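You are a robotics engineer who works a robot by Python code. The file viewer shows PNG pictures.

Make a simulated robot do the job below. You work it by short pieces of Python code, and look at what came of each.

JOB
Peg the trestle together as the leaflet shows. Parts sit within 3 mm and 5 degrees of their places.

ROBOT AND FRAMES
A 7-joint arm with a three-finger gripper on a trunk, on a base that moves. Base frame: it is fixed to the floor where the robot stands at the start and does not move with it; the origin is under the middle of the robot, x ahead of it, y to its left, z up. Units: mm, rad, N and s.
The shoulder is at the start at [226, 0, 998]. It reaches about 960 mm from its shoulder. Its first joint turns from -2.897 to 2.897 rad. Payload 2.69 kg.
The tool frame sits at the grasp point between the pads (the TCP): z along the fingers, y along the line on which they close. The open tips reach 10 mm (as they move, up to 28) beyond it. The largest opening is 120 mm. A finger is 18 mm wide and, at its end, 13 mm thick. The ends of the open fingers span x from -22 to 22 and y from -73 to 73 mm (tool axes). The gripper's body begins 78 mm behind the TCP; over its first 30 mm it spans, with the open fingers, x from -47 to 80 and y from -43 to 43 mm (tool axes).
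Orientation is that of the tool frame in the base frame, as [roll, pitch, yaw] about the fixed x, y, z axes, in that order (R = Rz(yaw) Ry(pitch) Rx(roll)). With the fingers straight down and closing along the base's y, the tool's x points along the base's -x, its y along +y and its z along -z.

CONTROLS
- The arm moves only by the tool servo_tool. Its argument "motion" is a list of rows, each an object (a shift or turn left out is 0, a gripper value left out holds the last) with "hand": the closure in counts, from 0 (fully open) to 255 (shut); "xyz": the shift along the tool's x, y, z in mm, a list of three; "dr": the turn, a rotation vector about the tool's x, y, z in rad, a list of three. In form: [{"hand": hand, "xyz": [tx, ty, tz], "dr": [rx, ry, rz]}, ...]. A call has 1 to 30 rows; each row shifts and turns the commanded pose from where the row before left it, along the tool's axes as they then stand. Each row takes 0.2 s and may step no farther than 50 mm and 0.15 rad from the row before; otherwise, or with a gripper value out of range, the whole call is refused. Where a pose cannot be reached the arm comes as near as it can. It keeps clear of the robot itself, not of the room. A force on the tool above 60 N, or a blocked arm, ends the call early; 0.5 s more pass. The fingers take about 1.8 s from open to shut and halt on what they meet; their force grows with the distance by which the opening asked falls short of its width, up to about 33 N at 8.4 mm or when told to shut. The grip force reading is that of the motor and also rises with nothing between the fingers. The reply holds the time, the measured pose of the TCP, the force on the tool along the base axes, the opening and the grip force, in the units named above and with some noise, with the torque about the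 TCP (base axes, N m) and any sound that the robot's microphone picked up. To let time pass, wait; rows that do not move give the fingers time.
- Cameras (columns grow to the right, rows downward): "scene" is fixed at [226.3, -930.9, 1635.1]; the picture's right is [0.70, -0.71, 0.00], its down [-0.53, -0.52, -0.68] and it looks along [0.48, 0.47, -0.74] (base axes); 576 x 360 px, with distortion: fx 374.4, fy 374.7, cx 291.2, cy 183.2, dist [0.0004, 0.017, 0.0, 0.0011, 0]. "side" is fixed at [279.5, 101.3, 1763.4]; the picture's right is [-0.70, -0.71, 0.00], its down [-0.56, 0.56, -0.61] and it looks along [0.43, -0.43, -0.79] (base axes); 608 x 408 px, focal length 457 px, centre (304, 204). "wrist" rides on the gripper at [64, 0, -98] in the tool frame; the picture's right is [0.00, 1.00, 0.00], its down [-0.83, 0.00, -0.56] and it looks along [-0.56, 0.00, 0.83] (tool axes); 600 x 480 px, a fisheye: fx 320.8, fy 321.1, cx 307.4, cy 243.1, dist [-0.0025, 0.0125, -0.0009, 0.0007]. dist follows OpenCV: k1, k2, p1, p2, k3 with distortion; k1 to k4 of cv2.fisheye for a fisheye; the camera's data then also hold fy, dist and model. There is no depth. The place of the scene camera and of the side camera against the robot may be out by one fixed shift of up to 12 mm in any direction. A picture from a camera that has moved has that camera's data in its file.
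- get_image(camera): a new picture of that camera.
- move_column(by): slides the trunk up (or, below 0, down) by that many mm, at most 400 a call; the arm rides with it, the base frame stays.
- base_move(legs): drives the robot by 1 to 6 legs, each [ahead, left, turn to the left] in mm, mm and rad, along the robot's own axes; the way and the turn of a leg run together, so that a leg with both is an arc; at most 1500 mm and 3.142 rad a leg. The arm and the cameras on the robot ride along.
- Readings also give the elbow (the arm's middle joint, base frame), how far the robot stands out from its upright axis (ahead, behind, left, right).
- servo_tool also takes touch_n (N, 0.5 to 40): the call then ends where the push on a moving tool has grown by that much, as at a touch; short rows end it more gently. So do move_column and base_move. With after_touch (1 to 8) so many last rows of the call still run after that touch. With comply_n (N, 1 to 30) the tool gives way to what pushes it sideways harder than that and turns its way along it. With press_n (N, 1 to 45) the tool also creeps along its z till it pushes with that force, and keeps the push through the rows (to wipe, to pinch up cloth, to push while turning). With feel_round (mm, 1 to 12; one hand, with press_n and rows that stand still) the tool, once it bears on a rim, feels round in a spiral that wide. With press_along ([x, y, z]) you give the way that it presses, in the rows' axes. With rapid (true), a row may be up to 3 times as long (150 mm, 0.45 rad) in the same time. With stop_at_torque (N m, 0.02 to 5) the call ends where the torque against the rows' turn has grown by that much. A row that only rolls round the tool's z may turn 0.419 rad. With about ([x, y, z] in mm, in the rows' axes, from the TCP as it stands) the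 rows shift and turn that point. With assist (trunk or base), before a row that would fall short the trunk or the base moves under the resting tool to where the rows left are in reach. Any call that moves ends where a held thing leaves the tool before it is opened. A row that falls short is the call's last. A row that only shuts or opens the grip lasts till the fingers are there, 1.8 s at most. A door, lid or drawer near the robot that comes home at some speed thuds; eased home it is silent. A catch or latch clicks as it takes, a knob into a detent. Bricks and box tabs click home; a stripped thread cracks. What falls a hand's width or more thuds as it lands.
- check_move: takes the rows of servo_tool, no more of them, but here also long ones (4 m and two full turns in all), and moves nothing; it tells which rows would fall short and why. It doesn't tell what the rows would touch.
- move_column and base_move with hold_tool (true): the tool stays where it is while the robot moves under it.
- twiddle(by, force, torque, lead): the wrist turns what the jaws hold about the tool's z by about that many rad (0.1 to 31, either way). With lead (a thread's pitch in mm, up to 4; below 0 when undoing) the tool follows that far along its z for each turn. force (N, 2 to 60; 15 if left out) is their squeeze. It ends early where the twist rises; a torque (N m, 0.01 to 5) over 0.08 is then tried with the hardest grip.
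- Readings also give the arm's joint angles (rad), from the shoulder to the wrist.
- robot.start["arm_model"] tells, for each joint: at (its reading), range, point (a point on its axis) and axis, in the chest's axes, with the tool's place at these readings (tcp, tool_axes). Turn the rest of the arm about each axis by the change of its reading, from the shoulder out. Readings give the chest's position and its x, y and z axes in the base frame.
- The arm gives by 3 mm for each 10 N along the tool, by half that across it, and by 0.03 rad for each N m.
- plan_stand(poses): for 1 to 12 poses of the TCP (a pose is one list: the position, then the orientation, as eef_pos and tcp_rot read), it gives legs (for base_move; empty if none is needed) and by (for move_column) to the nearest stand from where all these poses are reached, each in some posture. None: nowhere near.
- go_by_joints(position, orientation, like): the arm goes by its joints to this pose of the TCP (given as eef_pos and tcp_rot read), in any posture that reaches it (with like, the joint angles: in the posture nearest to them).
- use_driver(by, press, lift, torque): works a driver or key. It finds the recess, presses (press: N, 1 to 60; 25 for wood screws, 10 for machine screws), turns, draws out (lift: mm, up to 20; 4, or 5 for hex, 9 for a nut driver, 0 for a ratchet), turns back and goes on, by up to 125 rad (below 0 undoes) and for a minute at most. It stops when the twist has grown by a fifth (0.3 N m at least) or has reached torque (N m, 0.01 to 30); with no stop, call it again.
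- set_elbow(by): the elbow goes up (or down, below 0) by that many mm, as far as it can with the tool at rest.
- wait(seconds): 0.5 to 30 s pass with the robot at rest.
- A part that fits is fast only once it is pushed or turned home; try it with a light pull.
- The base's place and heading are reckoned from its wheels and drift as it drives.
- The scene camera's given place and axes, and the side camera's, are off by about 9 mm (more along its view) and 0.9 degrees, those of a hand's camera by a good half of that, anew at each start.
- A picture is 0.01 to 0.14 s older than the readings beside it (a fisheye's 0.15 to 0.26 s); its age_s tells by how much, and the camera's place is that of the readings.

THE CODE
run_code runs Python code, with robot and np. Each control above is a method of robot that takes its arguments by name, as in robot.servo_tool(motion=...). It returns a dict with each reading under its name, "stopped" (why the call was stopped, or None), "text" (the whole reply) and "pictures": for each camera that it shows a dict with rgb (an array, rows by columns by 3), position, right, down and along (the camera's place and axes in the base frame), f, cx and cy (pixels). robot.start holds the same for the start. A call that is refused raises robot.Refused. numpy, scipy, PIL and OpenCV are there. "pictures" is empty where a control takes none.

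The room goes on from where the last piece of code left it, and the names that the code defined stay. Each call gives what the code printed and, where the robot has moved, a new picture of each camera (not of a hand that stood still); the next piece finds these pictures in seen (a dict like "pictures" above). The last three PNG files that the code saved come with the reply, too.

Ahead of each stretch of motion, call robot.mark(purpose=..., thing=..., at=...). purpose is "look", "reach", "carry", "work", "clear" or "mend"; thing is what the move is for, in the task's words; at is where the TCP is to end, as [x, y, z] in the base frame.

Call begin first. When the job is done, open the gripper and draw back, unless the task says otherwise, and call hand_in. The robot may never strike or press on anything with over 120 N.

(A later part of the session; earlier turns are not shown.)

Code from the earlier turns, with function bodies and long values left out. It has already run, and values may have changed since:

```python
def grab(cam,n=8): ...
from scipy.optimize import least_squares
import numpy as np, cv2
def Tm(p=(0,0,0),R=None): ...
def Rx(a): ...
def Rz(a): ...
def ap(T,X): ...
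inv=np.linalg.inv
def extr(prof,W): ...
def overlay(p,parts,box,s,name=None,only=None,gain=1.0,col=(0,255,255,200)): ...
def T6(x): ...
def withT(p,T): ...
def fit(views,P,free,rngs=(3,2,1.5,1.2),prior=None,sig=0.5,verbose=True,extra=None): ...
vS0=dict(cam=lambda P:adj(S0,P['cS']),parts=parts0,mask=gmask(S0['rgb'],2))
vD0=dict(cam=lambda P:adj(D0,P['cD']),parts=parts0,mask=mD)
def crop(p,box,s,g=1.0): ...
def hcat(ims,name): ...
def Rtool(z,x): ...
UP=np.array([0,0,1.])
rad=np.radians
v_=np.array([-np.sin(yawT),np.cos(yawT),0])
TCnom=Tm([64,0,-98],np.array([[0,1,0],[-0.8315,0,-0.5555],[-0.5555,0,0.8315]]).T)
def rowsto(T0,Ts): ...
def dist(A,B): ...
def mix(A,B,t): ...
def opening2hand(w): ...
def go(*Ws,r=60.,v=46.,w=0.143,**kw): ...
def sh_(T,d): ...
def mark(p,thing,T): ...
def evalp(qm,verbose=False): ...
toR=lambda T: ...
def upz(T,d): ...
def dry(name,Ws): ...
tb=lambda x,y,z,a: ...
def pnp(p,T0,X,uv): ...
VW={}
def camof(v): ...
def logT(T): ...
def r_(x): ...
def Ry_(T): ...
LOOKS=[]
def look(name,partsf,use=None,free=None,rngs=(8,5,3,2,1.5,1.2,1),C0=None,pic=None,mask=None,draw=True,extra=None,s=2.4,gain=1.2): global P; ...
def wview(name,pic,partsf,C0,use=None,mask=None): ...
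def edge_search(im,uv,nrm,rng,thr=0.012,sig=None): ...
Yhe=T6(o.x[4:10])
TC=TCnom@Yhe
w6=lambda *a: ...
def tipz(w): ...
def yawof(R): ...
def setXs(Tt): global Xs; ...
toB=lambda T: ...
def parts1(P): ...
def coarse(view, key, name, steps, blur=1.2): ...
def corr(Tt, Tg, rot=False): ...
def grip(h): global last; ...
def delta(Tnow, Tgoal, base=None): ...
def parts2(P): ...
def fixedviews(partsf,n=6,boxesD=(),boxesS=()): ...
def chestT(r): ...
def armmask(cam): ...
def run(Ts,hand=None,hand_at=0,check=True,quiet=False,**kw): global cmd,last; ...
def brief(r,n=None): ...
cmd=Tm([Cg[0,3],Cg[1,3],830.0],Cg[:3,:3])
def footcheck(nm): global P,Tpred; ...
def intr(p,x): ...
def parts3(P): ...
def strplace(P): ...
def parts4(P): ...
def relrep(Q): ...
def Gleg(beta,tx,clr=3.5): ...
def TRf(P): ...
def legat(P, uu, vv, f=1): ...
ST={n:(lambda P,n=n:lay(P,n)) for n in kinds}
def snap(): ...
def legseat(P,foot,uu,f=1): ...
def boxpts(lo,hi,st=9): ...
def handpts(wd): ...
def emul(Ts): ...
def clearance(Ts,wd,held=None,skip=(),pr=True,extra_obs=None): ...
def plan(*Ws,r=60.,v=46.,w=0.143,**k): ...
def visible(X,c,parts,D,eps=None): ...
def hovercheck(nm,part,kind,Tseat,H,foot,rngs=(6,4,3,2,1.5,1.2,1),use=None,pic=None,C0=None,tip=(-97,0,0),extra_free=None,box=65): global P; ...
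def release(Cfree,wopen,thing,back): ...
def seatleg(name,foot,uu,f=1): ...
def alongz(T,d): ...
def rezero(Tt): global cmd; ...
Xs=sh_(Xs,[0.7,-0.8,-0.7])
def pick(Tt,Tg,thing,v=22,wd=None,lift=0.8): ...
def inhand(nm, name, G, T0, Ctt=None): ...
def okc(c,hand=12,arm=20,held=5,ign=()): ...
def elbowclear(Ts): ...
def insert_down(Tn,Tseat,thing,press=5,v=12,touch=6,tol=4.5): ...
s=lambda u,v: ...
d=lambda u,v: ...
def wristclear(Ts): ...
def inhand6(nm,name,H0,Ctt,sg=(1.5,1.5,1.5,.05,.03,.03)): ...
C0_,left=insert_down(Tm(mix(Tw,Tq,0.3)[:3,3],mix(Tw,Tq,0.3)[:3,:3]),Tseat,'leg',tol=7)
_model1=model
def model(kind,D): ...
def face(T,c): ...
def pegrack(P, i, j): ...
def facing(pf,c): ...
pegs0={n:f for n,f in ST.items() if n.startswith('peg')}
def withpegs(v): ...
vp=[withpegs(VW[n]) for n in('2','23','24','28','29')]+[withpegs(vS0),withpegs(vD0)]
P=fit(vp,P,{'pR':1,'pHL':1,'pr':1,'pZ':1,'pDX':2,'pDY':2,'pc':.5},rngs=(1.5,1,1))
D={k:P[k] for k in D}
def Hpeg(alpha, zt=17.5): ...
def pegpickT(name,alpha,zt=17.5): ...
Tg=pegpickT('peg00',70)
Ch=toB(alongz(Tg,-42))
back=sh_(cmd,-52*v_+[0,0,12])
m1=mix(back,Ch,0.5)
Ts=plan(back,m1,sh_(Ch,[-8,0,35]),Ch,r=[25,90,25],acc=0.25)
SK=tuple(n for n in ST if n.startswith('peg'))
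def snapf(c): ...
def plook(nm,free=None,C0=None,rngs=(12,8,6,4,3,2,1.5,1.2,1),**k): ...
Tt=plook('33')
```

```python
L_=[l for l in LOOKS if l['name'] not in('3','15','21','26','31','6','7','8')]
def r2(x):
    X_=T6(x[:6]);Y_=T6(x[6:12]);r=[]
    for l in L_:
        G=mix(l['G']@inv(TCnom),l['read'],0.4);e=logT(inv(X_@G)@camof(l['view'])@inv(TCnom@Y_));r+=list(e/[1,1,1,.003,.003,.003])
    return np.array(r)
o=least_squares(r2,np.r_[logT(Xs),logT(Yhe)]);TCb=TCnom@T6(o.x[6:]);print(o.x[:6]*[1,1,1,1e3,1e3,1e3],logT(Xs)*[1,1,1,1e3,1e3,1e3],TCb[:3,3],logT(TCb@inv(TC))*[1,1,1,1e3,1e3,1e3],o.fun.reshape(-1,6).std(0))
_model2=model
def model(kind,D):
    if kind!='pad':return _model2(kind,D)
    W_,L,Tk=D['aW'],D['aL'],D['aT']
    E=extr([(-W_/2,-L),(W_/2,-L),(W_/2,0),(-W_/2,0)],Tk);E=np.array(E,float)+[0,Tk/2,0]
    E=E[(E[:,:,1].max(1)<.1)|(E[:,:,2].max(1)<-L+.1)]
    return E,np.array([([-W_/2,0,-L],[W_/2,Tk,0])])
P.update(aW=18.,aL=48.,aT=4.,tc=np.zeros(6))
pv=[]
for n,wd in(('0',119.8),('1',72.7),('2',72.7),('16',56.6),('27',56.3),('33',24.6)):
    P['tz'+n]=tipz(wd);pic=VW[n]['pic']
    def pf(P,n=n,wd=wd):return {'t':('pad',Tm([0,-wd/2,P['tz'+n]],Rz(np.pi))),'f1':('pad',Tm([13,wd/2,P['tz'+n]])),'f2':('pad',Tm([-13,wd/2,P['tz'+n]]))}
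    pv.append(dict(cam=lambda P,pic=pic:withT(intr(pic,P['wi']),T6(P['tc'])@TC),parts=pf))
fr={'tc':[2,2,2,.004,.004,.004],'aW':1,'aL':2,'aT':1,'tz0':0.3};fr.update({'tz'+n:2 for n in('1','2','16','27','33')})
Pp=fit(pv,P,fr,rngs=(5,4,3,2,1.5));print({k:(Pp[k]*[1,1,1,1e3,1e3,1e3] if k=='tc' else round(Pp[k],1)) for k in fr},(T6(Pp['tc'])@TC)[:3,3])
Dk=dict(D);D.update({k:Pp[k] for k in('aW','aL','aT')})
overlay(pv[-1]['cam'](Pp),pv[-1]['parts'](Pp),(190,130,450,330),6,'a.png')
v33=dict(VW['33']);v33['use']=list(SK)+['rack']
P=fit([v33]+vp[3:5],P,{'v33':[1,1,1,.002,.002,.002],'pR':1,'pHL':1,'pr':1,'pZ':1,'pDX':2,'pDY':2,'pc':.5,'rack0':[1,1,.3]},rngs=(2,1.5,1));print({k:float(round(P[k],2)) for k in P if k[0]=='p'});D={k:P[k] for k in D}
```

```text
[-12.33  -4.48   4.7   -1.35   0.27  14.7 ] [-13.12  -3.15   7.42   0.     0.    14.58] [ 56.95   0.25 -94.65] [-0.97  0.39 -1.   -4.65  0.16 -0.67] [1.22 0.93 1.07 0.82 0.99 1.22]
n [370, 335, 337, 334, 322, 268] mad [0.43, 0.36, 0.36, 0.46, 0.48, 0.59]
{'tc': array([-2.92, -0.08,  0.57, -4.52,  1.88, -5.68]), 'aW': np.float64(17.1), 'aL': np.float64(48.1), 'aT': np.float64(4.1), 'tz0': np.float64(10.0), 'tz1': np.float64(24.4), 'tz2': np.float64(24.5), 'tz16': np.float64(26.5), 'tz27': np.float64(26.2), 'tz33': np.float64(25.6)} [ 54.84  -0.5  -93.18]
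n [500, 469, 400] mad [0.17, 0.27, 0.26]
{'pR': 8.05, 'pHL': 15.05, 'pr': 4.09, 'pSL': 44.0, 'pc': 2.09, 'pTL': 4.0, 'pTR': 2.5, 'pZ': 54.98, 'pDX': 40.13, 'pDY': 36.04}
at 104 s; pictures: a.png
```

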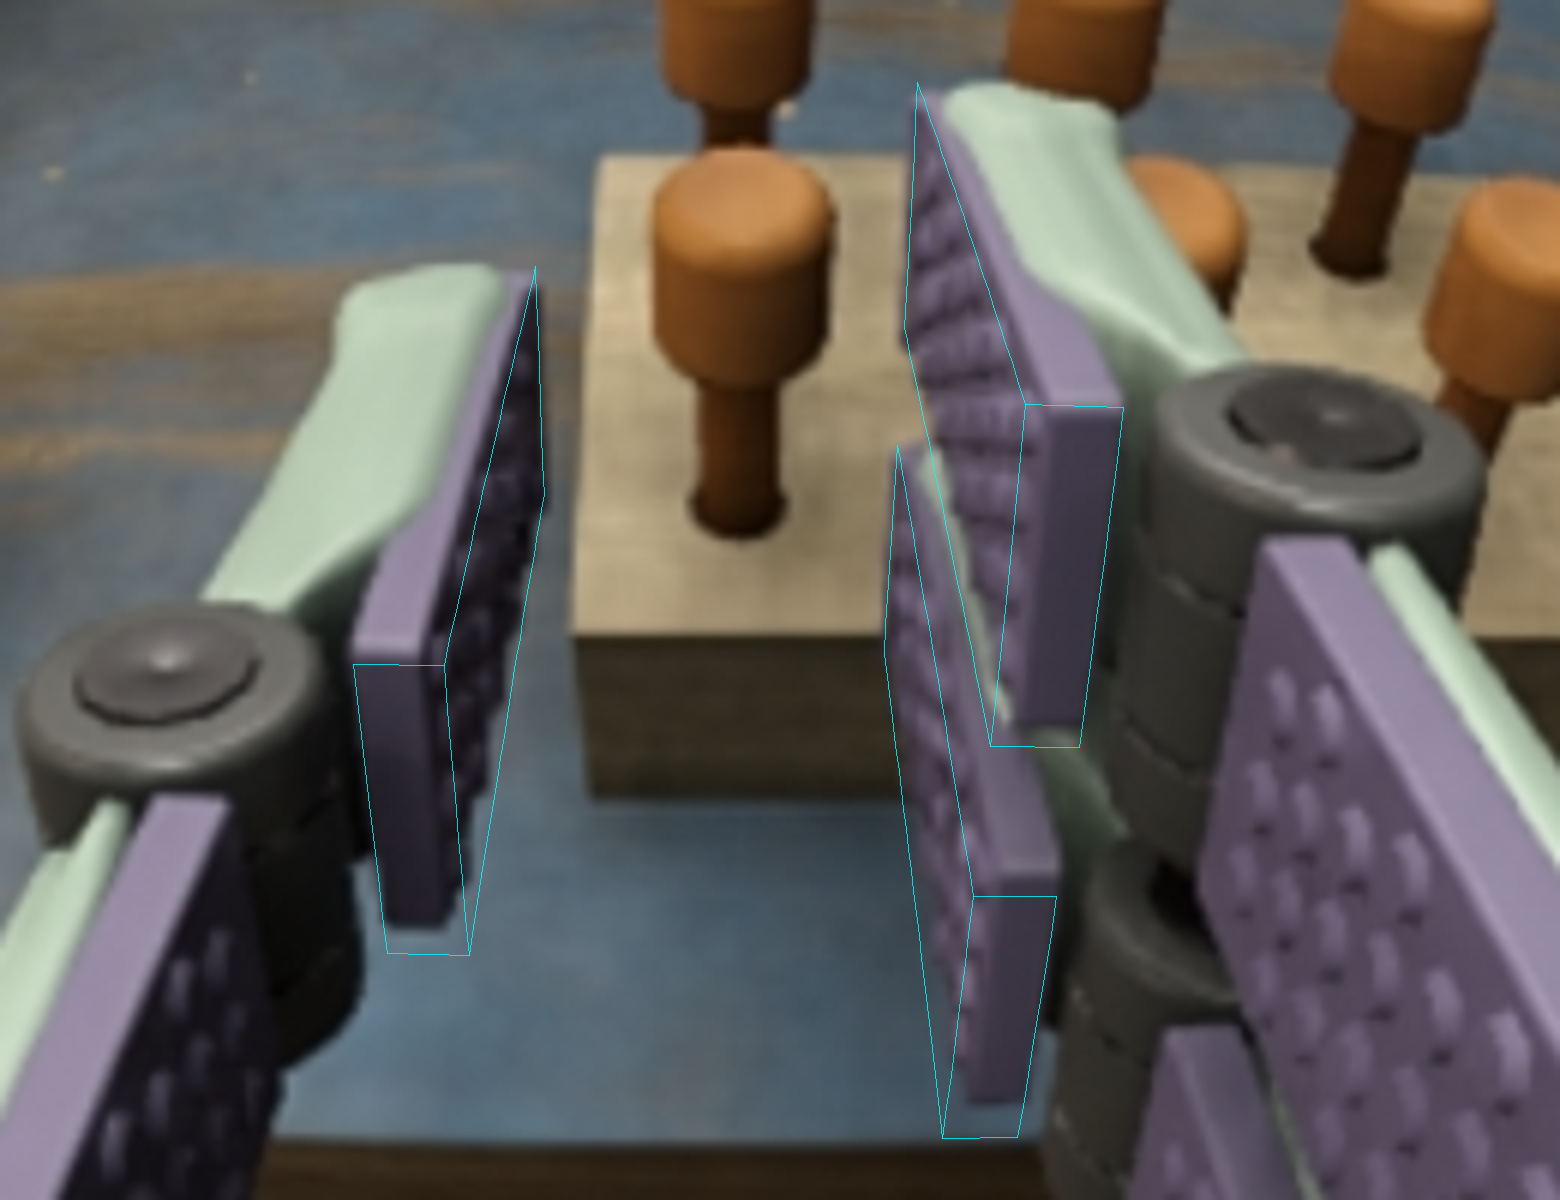

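```python
TC=Tm([56.7,0.1,-94.2],TCb[:3,:3]);P.update(pR=8.,pHL=15.,pr=4.05,pZ=55.,pDX=40.,pDY=36.,pc=2.);D={k:P[k] for k in D}
def Hpeg(alpha,zt=17.5):
    a=rad(alpha);pz=np.array([-np.sin(a),0,np.cos(a)]);return Tm(np.array([0,0,zt])+7.5*pz,Rtool(pz,[0,0,-1]))
def pegpickT(name,alpha,zt=17.5):
    T=ST[name](P)[1];h=ST['rack'](P)[1][:3,:3]@[0,-1,0];a=rad(alpha);R=Rtool(h*np.sin(a)-UP*np.cos(a),UP)
    return Tm(ap(T,[0,0,-7.5])-zt*R[:,2],R)
def pegfit(nm,name):
    global P
    v=dict(VW[nm]);v['use']=[name,'rack']+[n for n in SK if n in ST]
    k='dp'+name[3:];P=fit([v],P,{k:[1,1,.3,.01,.01,0],'v'+nm:[.5,.5,.5,.001,.001,.001]},rngs=(3,2,1.5,1),verbose=False);print('peg offset',P[k]*[1,1,1,1e3,1e3,1e3])
    return camof(VW[nm])@inv(TC)
Tt=pegfit('33','peg00');rezero(Tt)
Tg=pegpickT('peg00',70)
if pick(Tt,Tg,'peg',lift=0,v=20):
    Tt=plook('34',free={'dp00':[1,1,.5,.02,.02,0]});print(P['dp00']*[1,1,1,1e3,1e3,1e3]);T=inv(Tt)@ST['peg00'](P)[1];print(ap(T,[0,0,-7.5]),T[:3,2],Hpeg(70)[:3,2])
```

```text
peg offset [ 0.06 -0.1   0.03 -0.17  9.07  0.  ]
t106.3 rows5 pos[626.6, -769.9, 865.7] err[0.3 0.1 0. ] rerr[ 5.  5. -0.] F[0.2, 0.4, 0.5] M[-0.02, -0.04, -0.01] w24.6 gf0.0 q[ 2.01  0.83 -1.33  2.02 -1.34  1.15 -0.8 ] el[197.1, -517.7, 803.0] stop= []
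t107.0 rowsNone pos[626.7, -769.9, 865.7] err[0.4 0.1 0. ] rerr[ 5.  5. -0.] F[-0.9, 1.1, 0.3] M[0.03, 0.0, -0.02] w15.6 gf32.0 q[ 2.01  0.83 -1.33  2.02 -1.34  1.15 -0.8 ] el[197.1, -517.7, 803.0] stop= ['mean force: [0.21, 0.07, 0.02]']
n [1521] mad [0.23]
  true-cmd [ 0.5 -0.7 -2.5] [ 3.4  9.1 -0.3]  true-read [ 0.  -0.8 -2.5] [-1.8  4.2 -0.1]  true-cam [ 2.2 -0.7 -2.5] [ 1.9  3.4 -1. ]
  sd [0.07 0.06 0.04 0.35 0.31 0.14] tool [ 624.77 -764.63  870.65]
[-0.9  -0.35 -0.05  8.38  4.85  0.  ]
[ 2.32  0.22 16.04] [-0.94 -0.    0.34] [-0.94  0.    0.34]
at 107 s; pictures: scene, wrist, side, a.png
```

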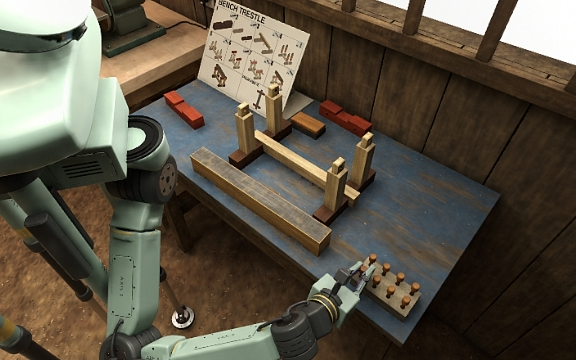

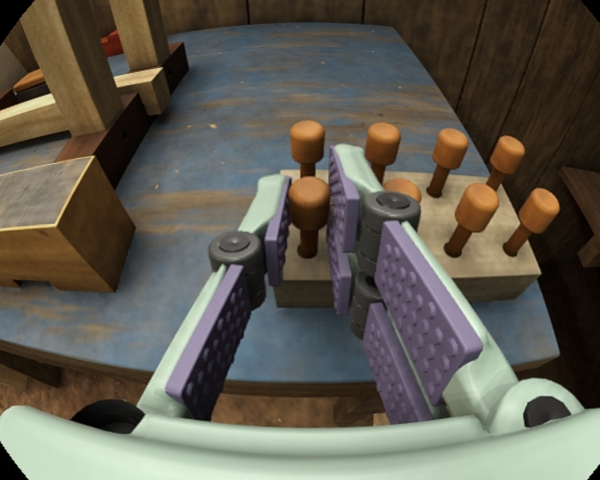

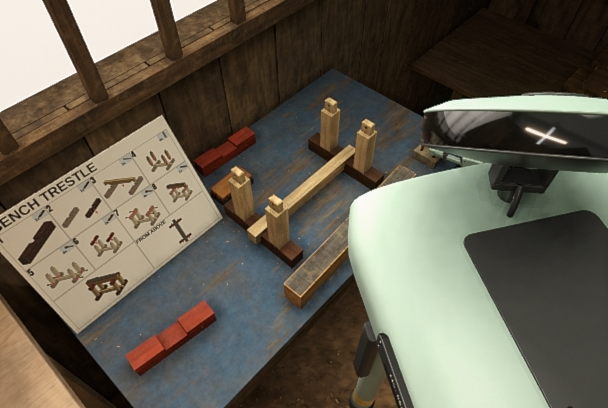

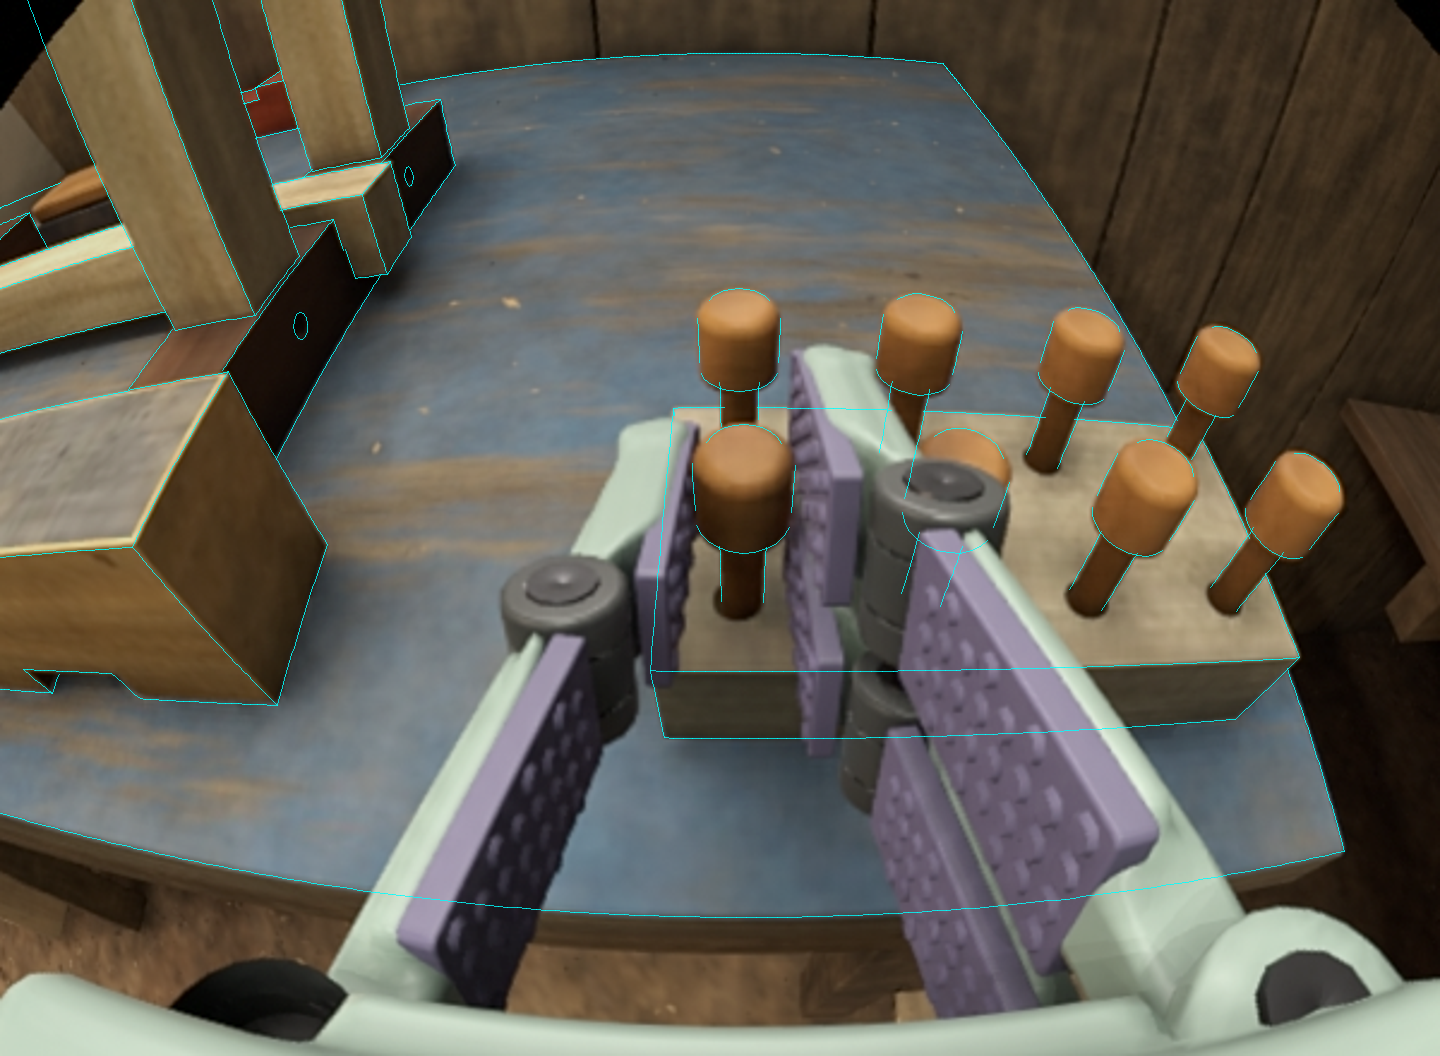

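```python
import inspect
pw=grab('wrist',3);ps=grab('scene',3);pd=grab('side',3)
crop(pw,(0,0,600,480),2,1.2).save('a.png');crop(ps,(0,0,576,360),2.4,1.2).save('b.png');crop(pd,(0,0,608,408),2.4,1.2).save('c.png')
print(Tt,T,Xs@cmd)
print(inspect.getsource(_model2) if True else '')
```

```text
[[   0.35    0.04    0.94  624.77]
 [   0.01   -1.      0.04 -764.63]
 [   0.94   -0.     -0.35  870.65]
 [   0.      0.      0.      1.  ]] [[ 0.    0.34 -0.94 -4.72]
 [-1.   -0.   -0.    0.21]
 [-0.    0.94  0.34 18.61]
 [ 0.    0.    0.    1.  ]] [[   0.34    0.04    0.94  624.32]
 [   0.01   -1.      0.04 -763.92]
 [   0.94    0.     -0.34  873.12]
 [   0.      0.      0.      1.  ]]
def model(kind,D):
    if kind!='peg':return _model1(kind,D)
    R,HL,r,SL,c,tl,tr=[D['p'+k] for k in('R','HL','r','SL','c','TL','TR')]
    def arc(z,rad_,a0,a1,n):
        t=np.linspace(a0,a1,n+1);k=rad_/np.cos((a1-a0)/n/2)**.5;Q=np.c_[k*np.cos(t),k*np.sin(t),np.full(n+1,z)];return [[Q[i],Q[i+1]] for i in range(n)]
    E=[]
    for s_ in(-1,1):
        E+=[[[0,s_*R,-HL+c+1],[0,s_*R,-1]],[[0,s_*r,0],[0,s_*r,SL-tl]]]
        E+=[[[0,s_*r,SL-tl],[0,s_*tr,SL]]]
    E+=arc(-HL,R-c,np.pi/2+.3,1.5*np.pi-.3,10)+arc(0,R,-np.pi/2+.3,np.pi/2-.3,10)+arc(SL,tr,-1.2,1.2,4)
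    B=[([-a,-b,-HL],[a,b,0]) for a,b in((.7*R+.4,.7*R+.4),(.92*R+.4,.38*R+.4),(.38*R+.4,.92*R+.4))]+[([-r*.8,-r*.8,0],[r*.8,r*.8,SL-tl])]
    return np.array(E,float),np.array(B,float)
at 107 s; pictures: a.png, b.png, c.png
```

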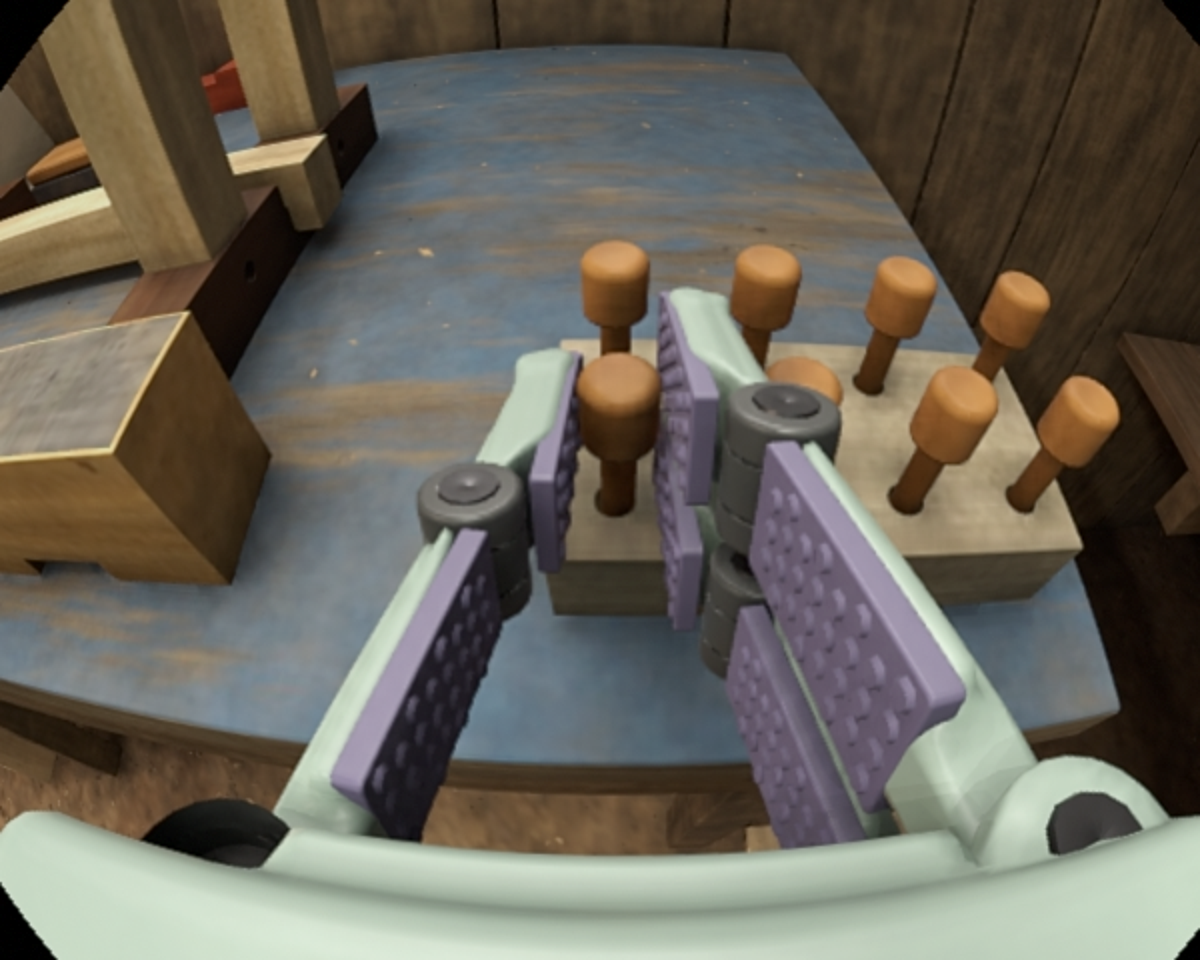

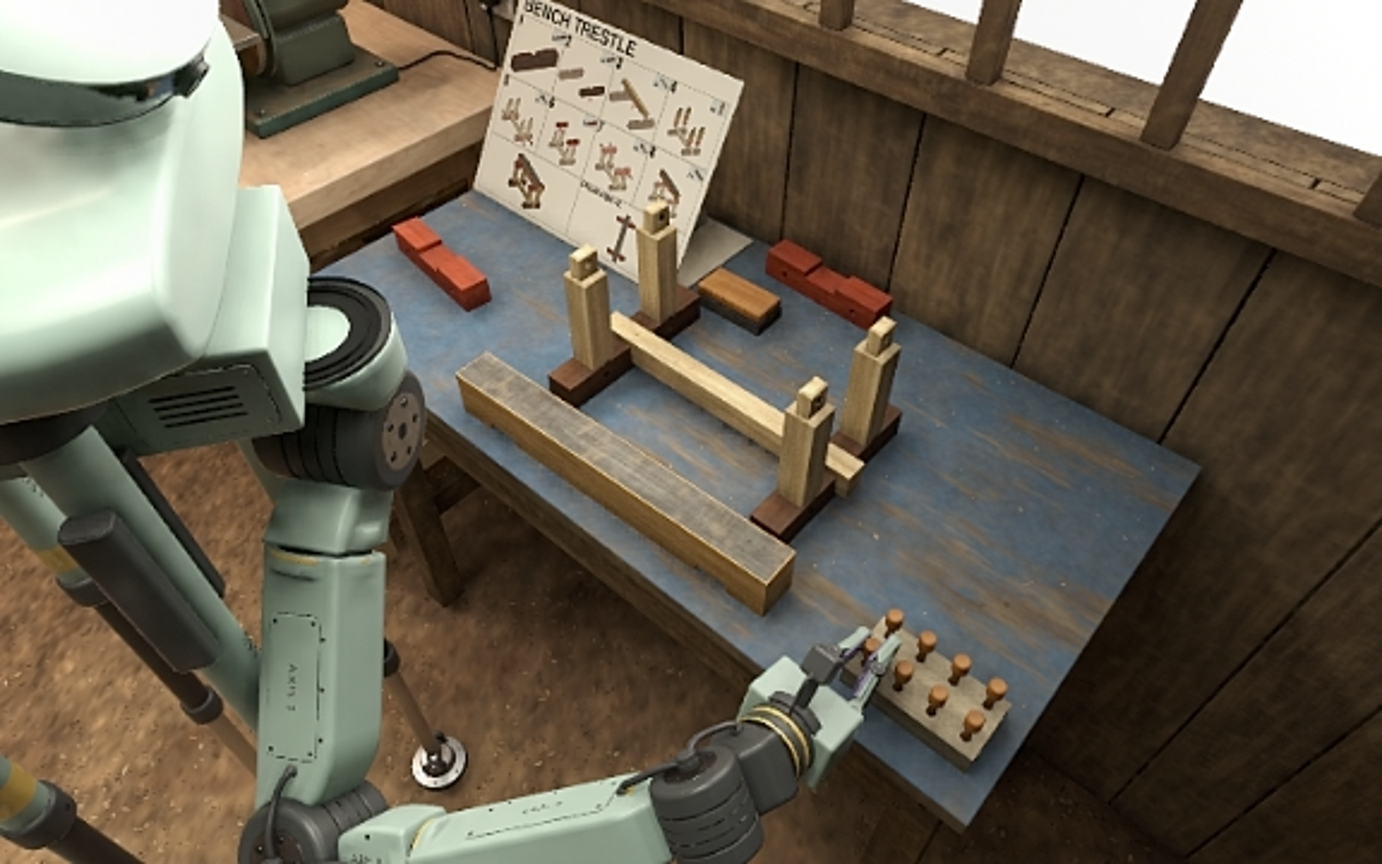

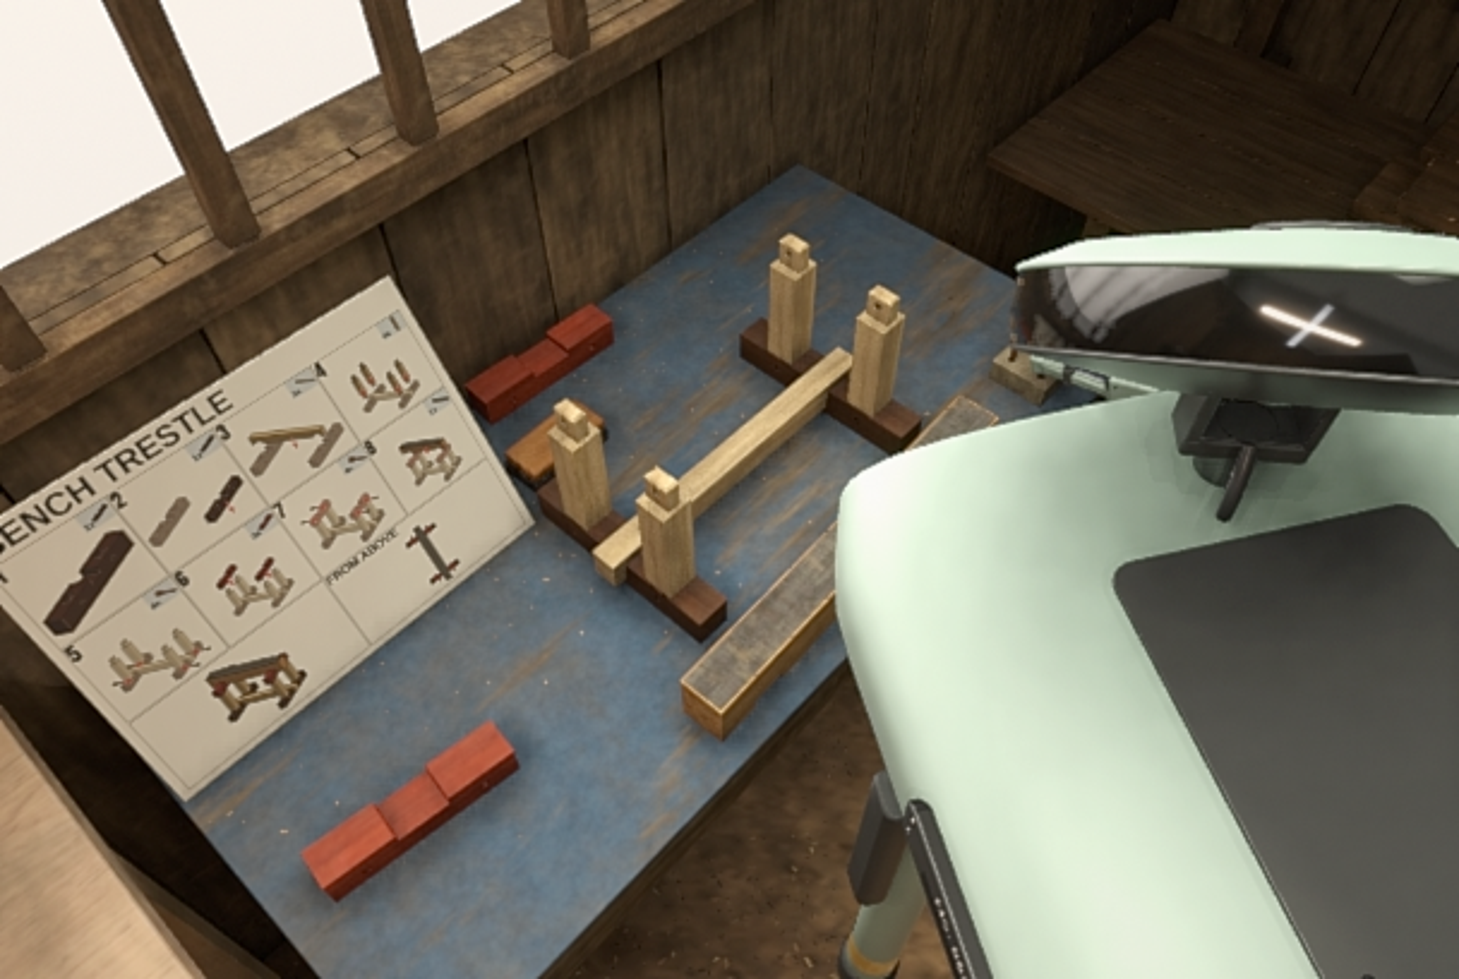

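```python
print(ST['footR'](P)[1],ST['footL'](P)[1],ST['leg4'](P)[1])
def holeT(P,part,uu,side,z=22):
    # peg pose when home; side=-1: right (outer face -v), +1: left
    F=ST[part](P)[1];o=ap(F,[uu,0,z]);vv=F[:3,1]*np.sign(F[:3,1]@v_);f=-side*vv;up=F[:3,2]
    return Tm(o+side*20*vv,np.c_[np.cross(-up,f),-up,f])
H=T.copy();Th=holeT(P,'footR',-60,-1);print(Th)
Thov=upz(alongz(Th,-66),6)@inv(H);print(Thov)
P['pSL']=55.
W1=upz(cmd,80);Wh=toB(Thov);W2=upz(Wh,45)
W2=toB(upz(alongz(Th,-80),50)@inv(H))
Ts=plan(W1,W2,Wh,r=30,v=36)
c=clearance(Ts,15.6,held=('peg',H),skip=('peg00','pegs'));print(elbowclear(Ts))
print(robot.check_move(motion=rowsto(cmd,Ts))['text'])
for t in Ts:print(ap(Xs@t@H,[0,0,55]).round(0),end=' ')
P['pSL']=44.
```

```text
[[   1.     -0.05    0.    812.1 ]
 [   0.05    1.      0.   -584.35]
 [   0.      0.      1.    804.66]
 [   0.      0.      0.      1.  ]] [[   1.     -0.04    0.    799.69]
 [   0.04    1.      0.   -263.78]
 [   0.      0.      1.    804.66]
 [   0.      0.      0.      1.  ]] [[   0.     -1.      0.05  752.17]
 [   0.     -0.05   -1.   -587.09]
 [   1.      0.      0.    909.66]
 [   0.      0.      0.      1.  ]]
[[   1.     -0.     -0.05  753.08]
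 [   0.05   -0.      1.   -607.07]
 [  -0.     -1.      0.    826.66]
 [   0.      0.      0.      1.  ]]
[[   0.04   -1.     -0.02  756.8 ]
 [  -0.94   -0.05    0.34 -683.79]
 [  -0.34    0.     -0.94  848.52]
 [   0.      0.      0.      1.  ]]
rows 20 {'held-rack': (-12.7, 0), 'hand-peg10': (7.4, 0), 'hand-table': (10.4, 19), 'held-table': (12.3, 0), 'hand-rack': (13.6, 0), 'held-footR': (15.0, 19), 'hand-peg01': (18.3, 8), 'held-leg4': (18.9, 19), 'held-peg10': (20.3, 0), 'hand-peg11': (22.7, 0), 'held-peg01': (23.9, 5)} lim [0.86 0.49 1.01 0.38 1.31 0.34 1.54] qend [ 1.11  1.62 -1.56  1.58 -1.17  1.63  1.46]
(222, 'beam', array([ 404., -703., 1063.]))
every row is in reach
[ 640. -763.  818.] [ 640. -763.  843.] [ 641. -762.  878.] [ 644. -754.  882.] [ 648. -745.  878.] [ 653. -735.  874.] [ 657. -725.  872.] [ 663. -715.  870.] [ 669. -705.  869.] [ 676. -695.  868.] [ 684. -685.  868.] [ 692. -676.  869.] [ 702. -667.  870.] [ 712. -658.  871.] [ 723. -650.  873.] [ 734. -643.  874.] [ 747. -636.  876.] [ 754. -626.  858.] [ 754. -620.  840.] [ 754. -618.  833.]
at 107 s; pictures: scene, wrist, side
```

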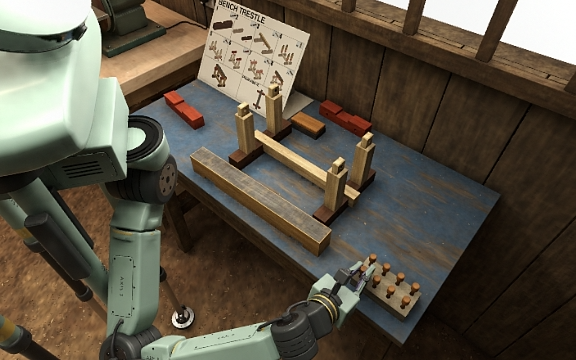

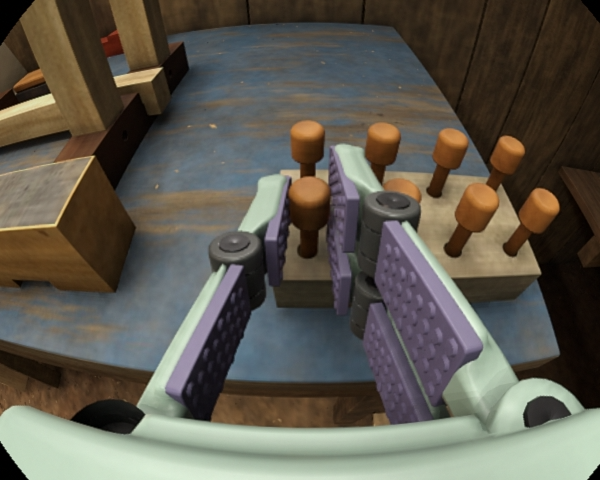

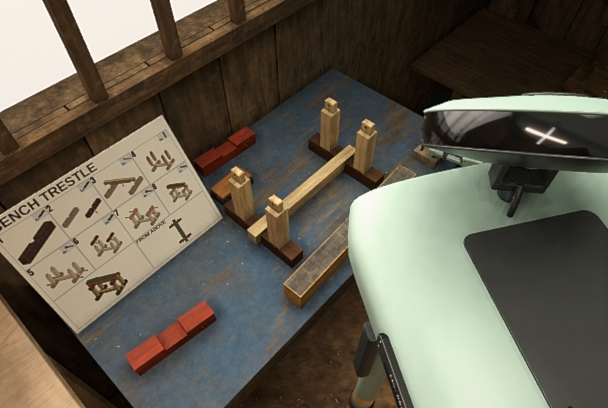

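```python
mark('carry','peg to near hole of right foot',Wh)
r=go(upz(cmd,52),r=0,v=26)
pw=grab('wrist',5);crop(pw,(200,100,420,340),4.5,1.4).save('a.png')
```

```text
t108.3 rows5 pos[626.3, -771.0, 916.6] err[ 0.  -1.  -1.1] rerr[-1.  2. -0.] F[0.8, 0.6, 0.1] M[0.0, 0.0, 0.0] w15.6 gf33.2 q[ 1.96  0.92 -1.24  2.05 -1.29  1.15 -0.7 ] el[188.7, -539.9, 827.0] stop= []
at 108 s; pictures: scene, wrist, side, a.png
```

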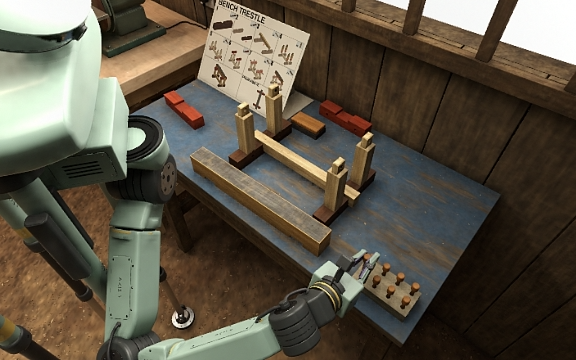

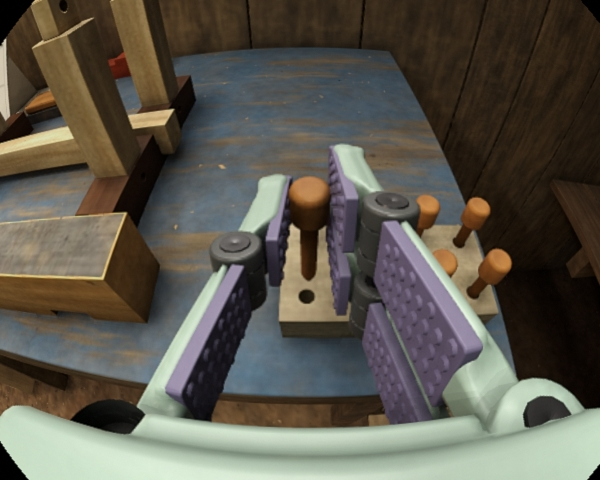

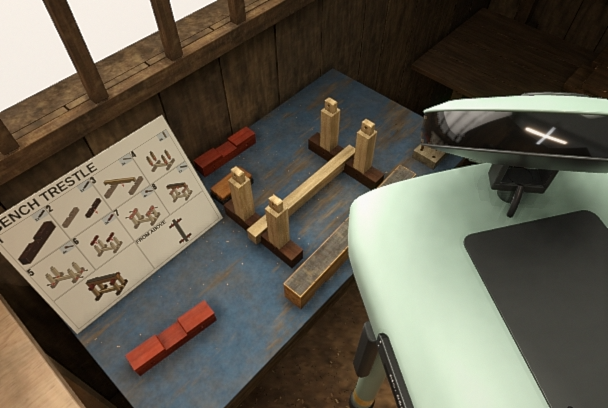

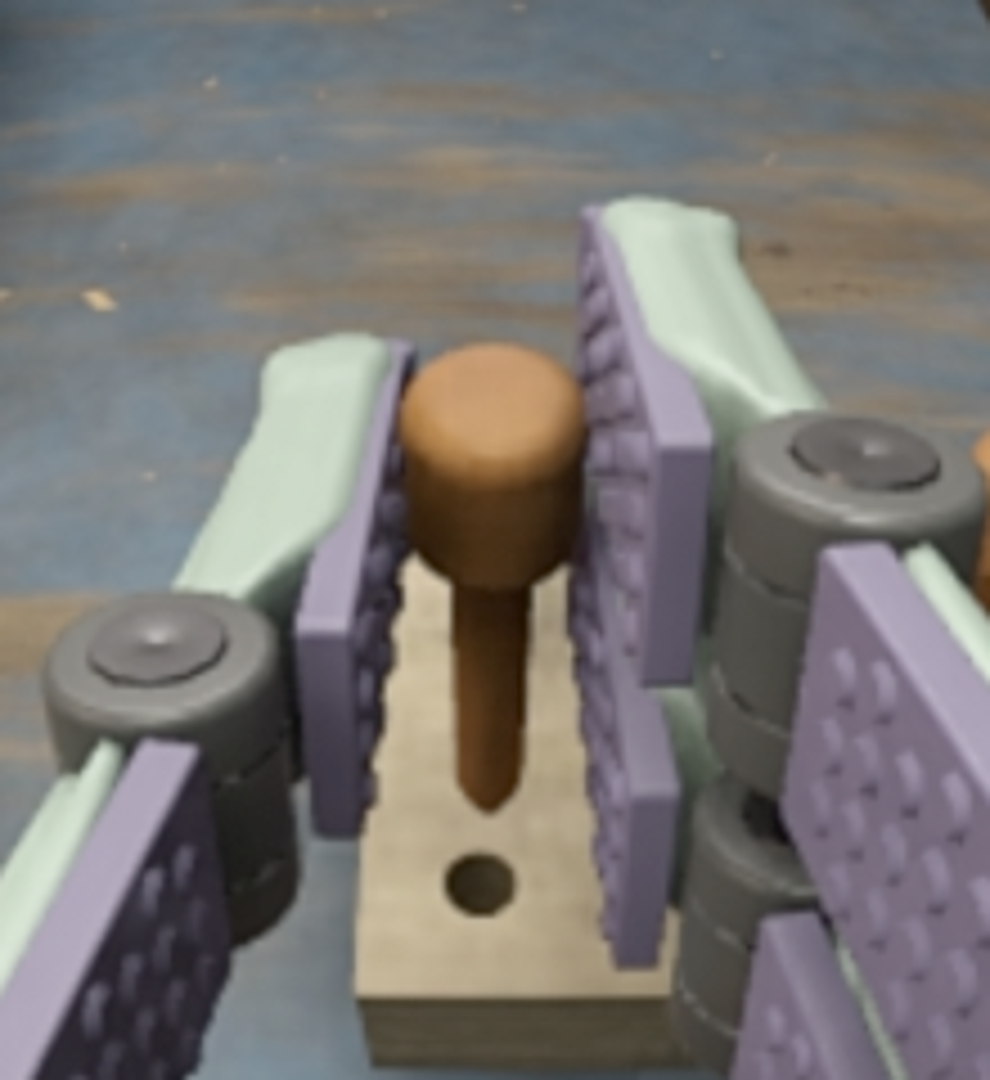

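```python
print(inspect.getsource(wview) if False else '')
def tie(nm,name,H0,C0):
    key='h'+nm;P[key]=np.zeros(6);P['v'+nm]=np.zeros(6);Hc=inv(TC)@H0
    ST[name]=lambda P:('peg',C0@T6(P['v'+nm])@Hc@T6(P[key]));return key
C0=upz(Tt,52)@TC
P['pSL']=52.;P['pTL']=8.;P['pTR']=1.5
key=tie('35','peg00',H,C0)
Tt2=plook('35',C0=C0,free={key:[.3,.3,.3,.005,.005,0],'pSL':5,'pTL':3,'pTR':1,'pr':.2},rngs=(6,4,3,2,1.5,1.2,1))
print(P[key]*[1,1,1,1e3,1e3,1e3],[ (k,round(float(P[k]),2)) for k in('pSL','pTL','pTR','pr')])
for k in('pSL','pTL','pTR','pr'):D[k]=float(P[k])
v=VW['35'];overlay(v['cam'](P),v['parts'](P),(260,160,360,320),7,'b.png',gain=1.4)
```

```text
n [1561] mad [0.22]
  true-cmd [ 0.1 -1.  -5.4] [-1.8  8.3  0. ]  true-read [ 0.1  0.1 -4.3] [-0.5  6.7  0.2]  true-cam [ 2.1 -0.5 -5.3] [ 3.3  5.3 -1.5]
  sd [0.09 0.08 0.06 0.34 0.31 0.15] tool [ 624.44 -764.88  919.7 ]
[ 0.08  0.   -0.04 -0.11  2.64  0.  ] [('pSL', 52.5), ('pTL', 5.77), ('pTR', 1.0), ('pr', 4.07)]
at 108 s; pictures: a.png, b.png
```

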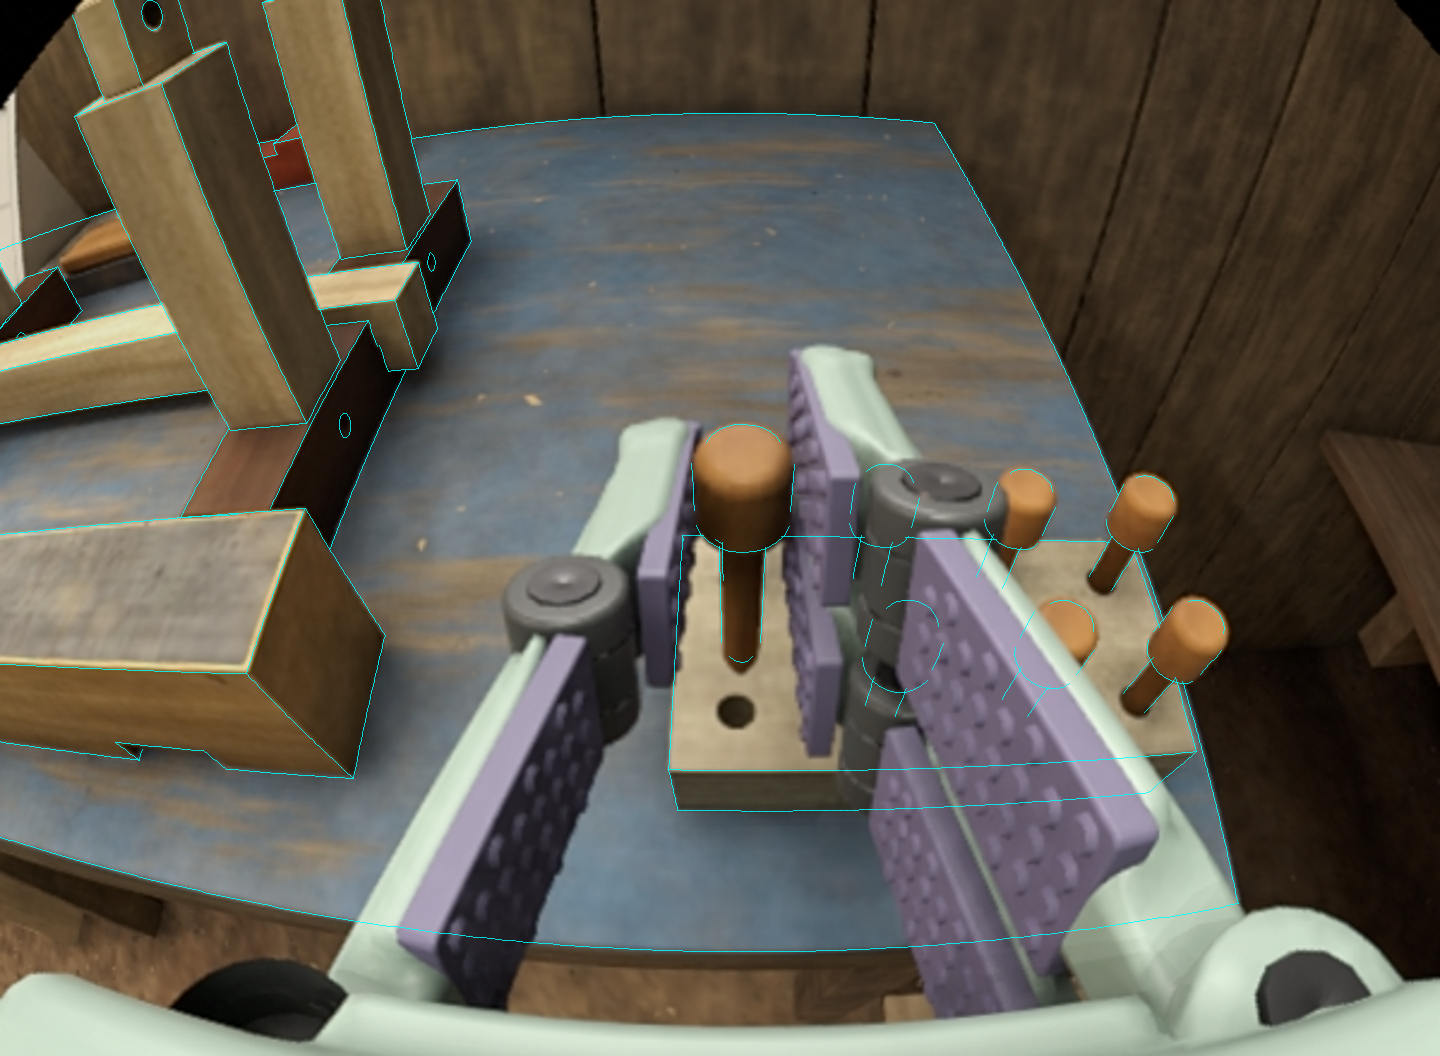

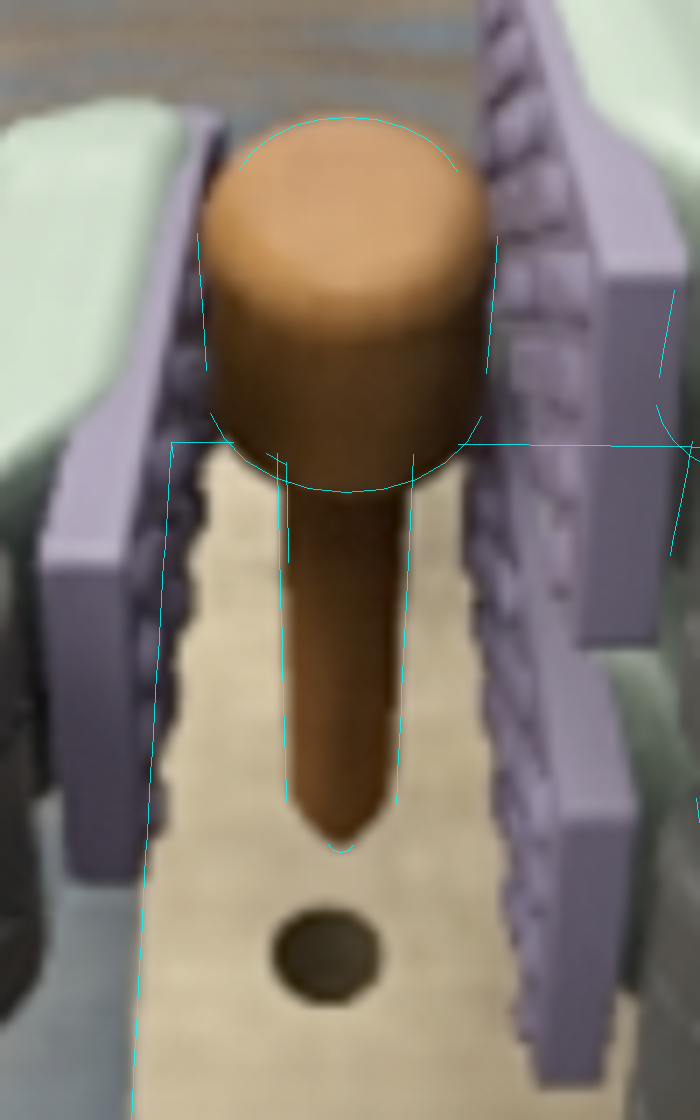

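```python
H=inv(Tt2)@ST['peg00'](P)[1];print(H)
Wh=toB(upz(alongz(Th,-63),7)@inv(H));W2=toB(upz(alongz(Th,-80),50)@inv(H))
Ts=plan(sh_(upz(cmd,28),[0,14,0]),W2,Wh,r=40,v=40)
c=clearance(Ts,15.6,held=('peg',H),skip=('peg00','pegs'))
if okc(c,hand=8):
    mark('carry','peg to near hole of right foot',Wh);r=run(Ts)
    C0=Xs@cmd@TC;key=tie('36','peg00',H,C0)
    Tt=plook('36',C0=C0,free={key:[.5,.5,.5,.01,.01,0]});print(P[key]*[1,1,1,1e3,1e3,1e3])
    Tp=ST['peg00'](P)[1];print((inv(Th)@Tp).round(3))
```

```text
[[ 0.    0.34 -0.94 -4.68]
 [-1.   -0.   -0.    0.13]
 [-0.    0.94  0.34 18.6 ]
 [ 0.    0.    0.    1.  ]]
rows 19 {'hand-table': (11.4, 18), 'held-footR': (16.3, 18), 'held-leg4': (19.8, 18), 'held-table': (21.5, 18), 'hand-peg01': (23.0, 8)} lim [0.9  0.49 1.02 0.35 1.3  0.34 1.53] qend [ 1.11  1.62 -1.55  1.59 -1.18  1.63  1.47]
t112.6 rows19 pos[759.2, -688.5, 840.4] err[-0.6  0.3 -1.7] rerr[ 2.  4. -0.] F[-1.3, -0.7, 0.9] M[-0.01, 0.01, -0.02] w15.6 gf32.2 q[ 1.11  1.61 -1.55  1.59 -1.18  1.63  1.47] el[405.5, -705.0, 1052.2] stop= []
n [1222] mad [0.28]
  true-cmd [ 1.2 -1.9 -2.7] [4.4 5.4 4.8]  true-read [ 1.8 -2.1 -1. ] [2.4 1.3 5.2]  true-cam [ 2.7 -2.7 -1.9] [ 1.9  3.3 -0.1]
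  sd [0.05 0.05 0.03 0.25 0.22 0.17] tool [ 757.86 -682.63  846.82]
[-0.3   0.25 -0.12 -6.31 -5.09  0.  ]
[[  1.    -0.01  -0.01   0.72]
 [  0.01   1.     0.    -4.11]
 [  0.01  -0.     1.   -64.97]
 [  0.     0.     0.     1.  ]]
at 113 s; pictures: scene, wrist, side, a.png
```

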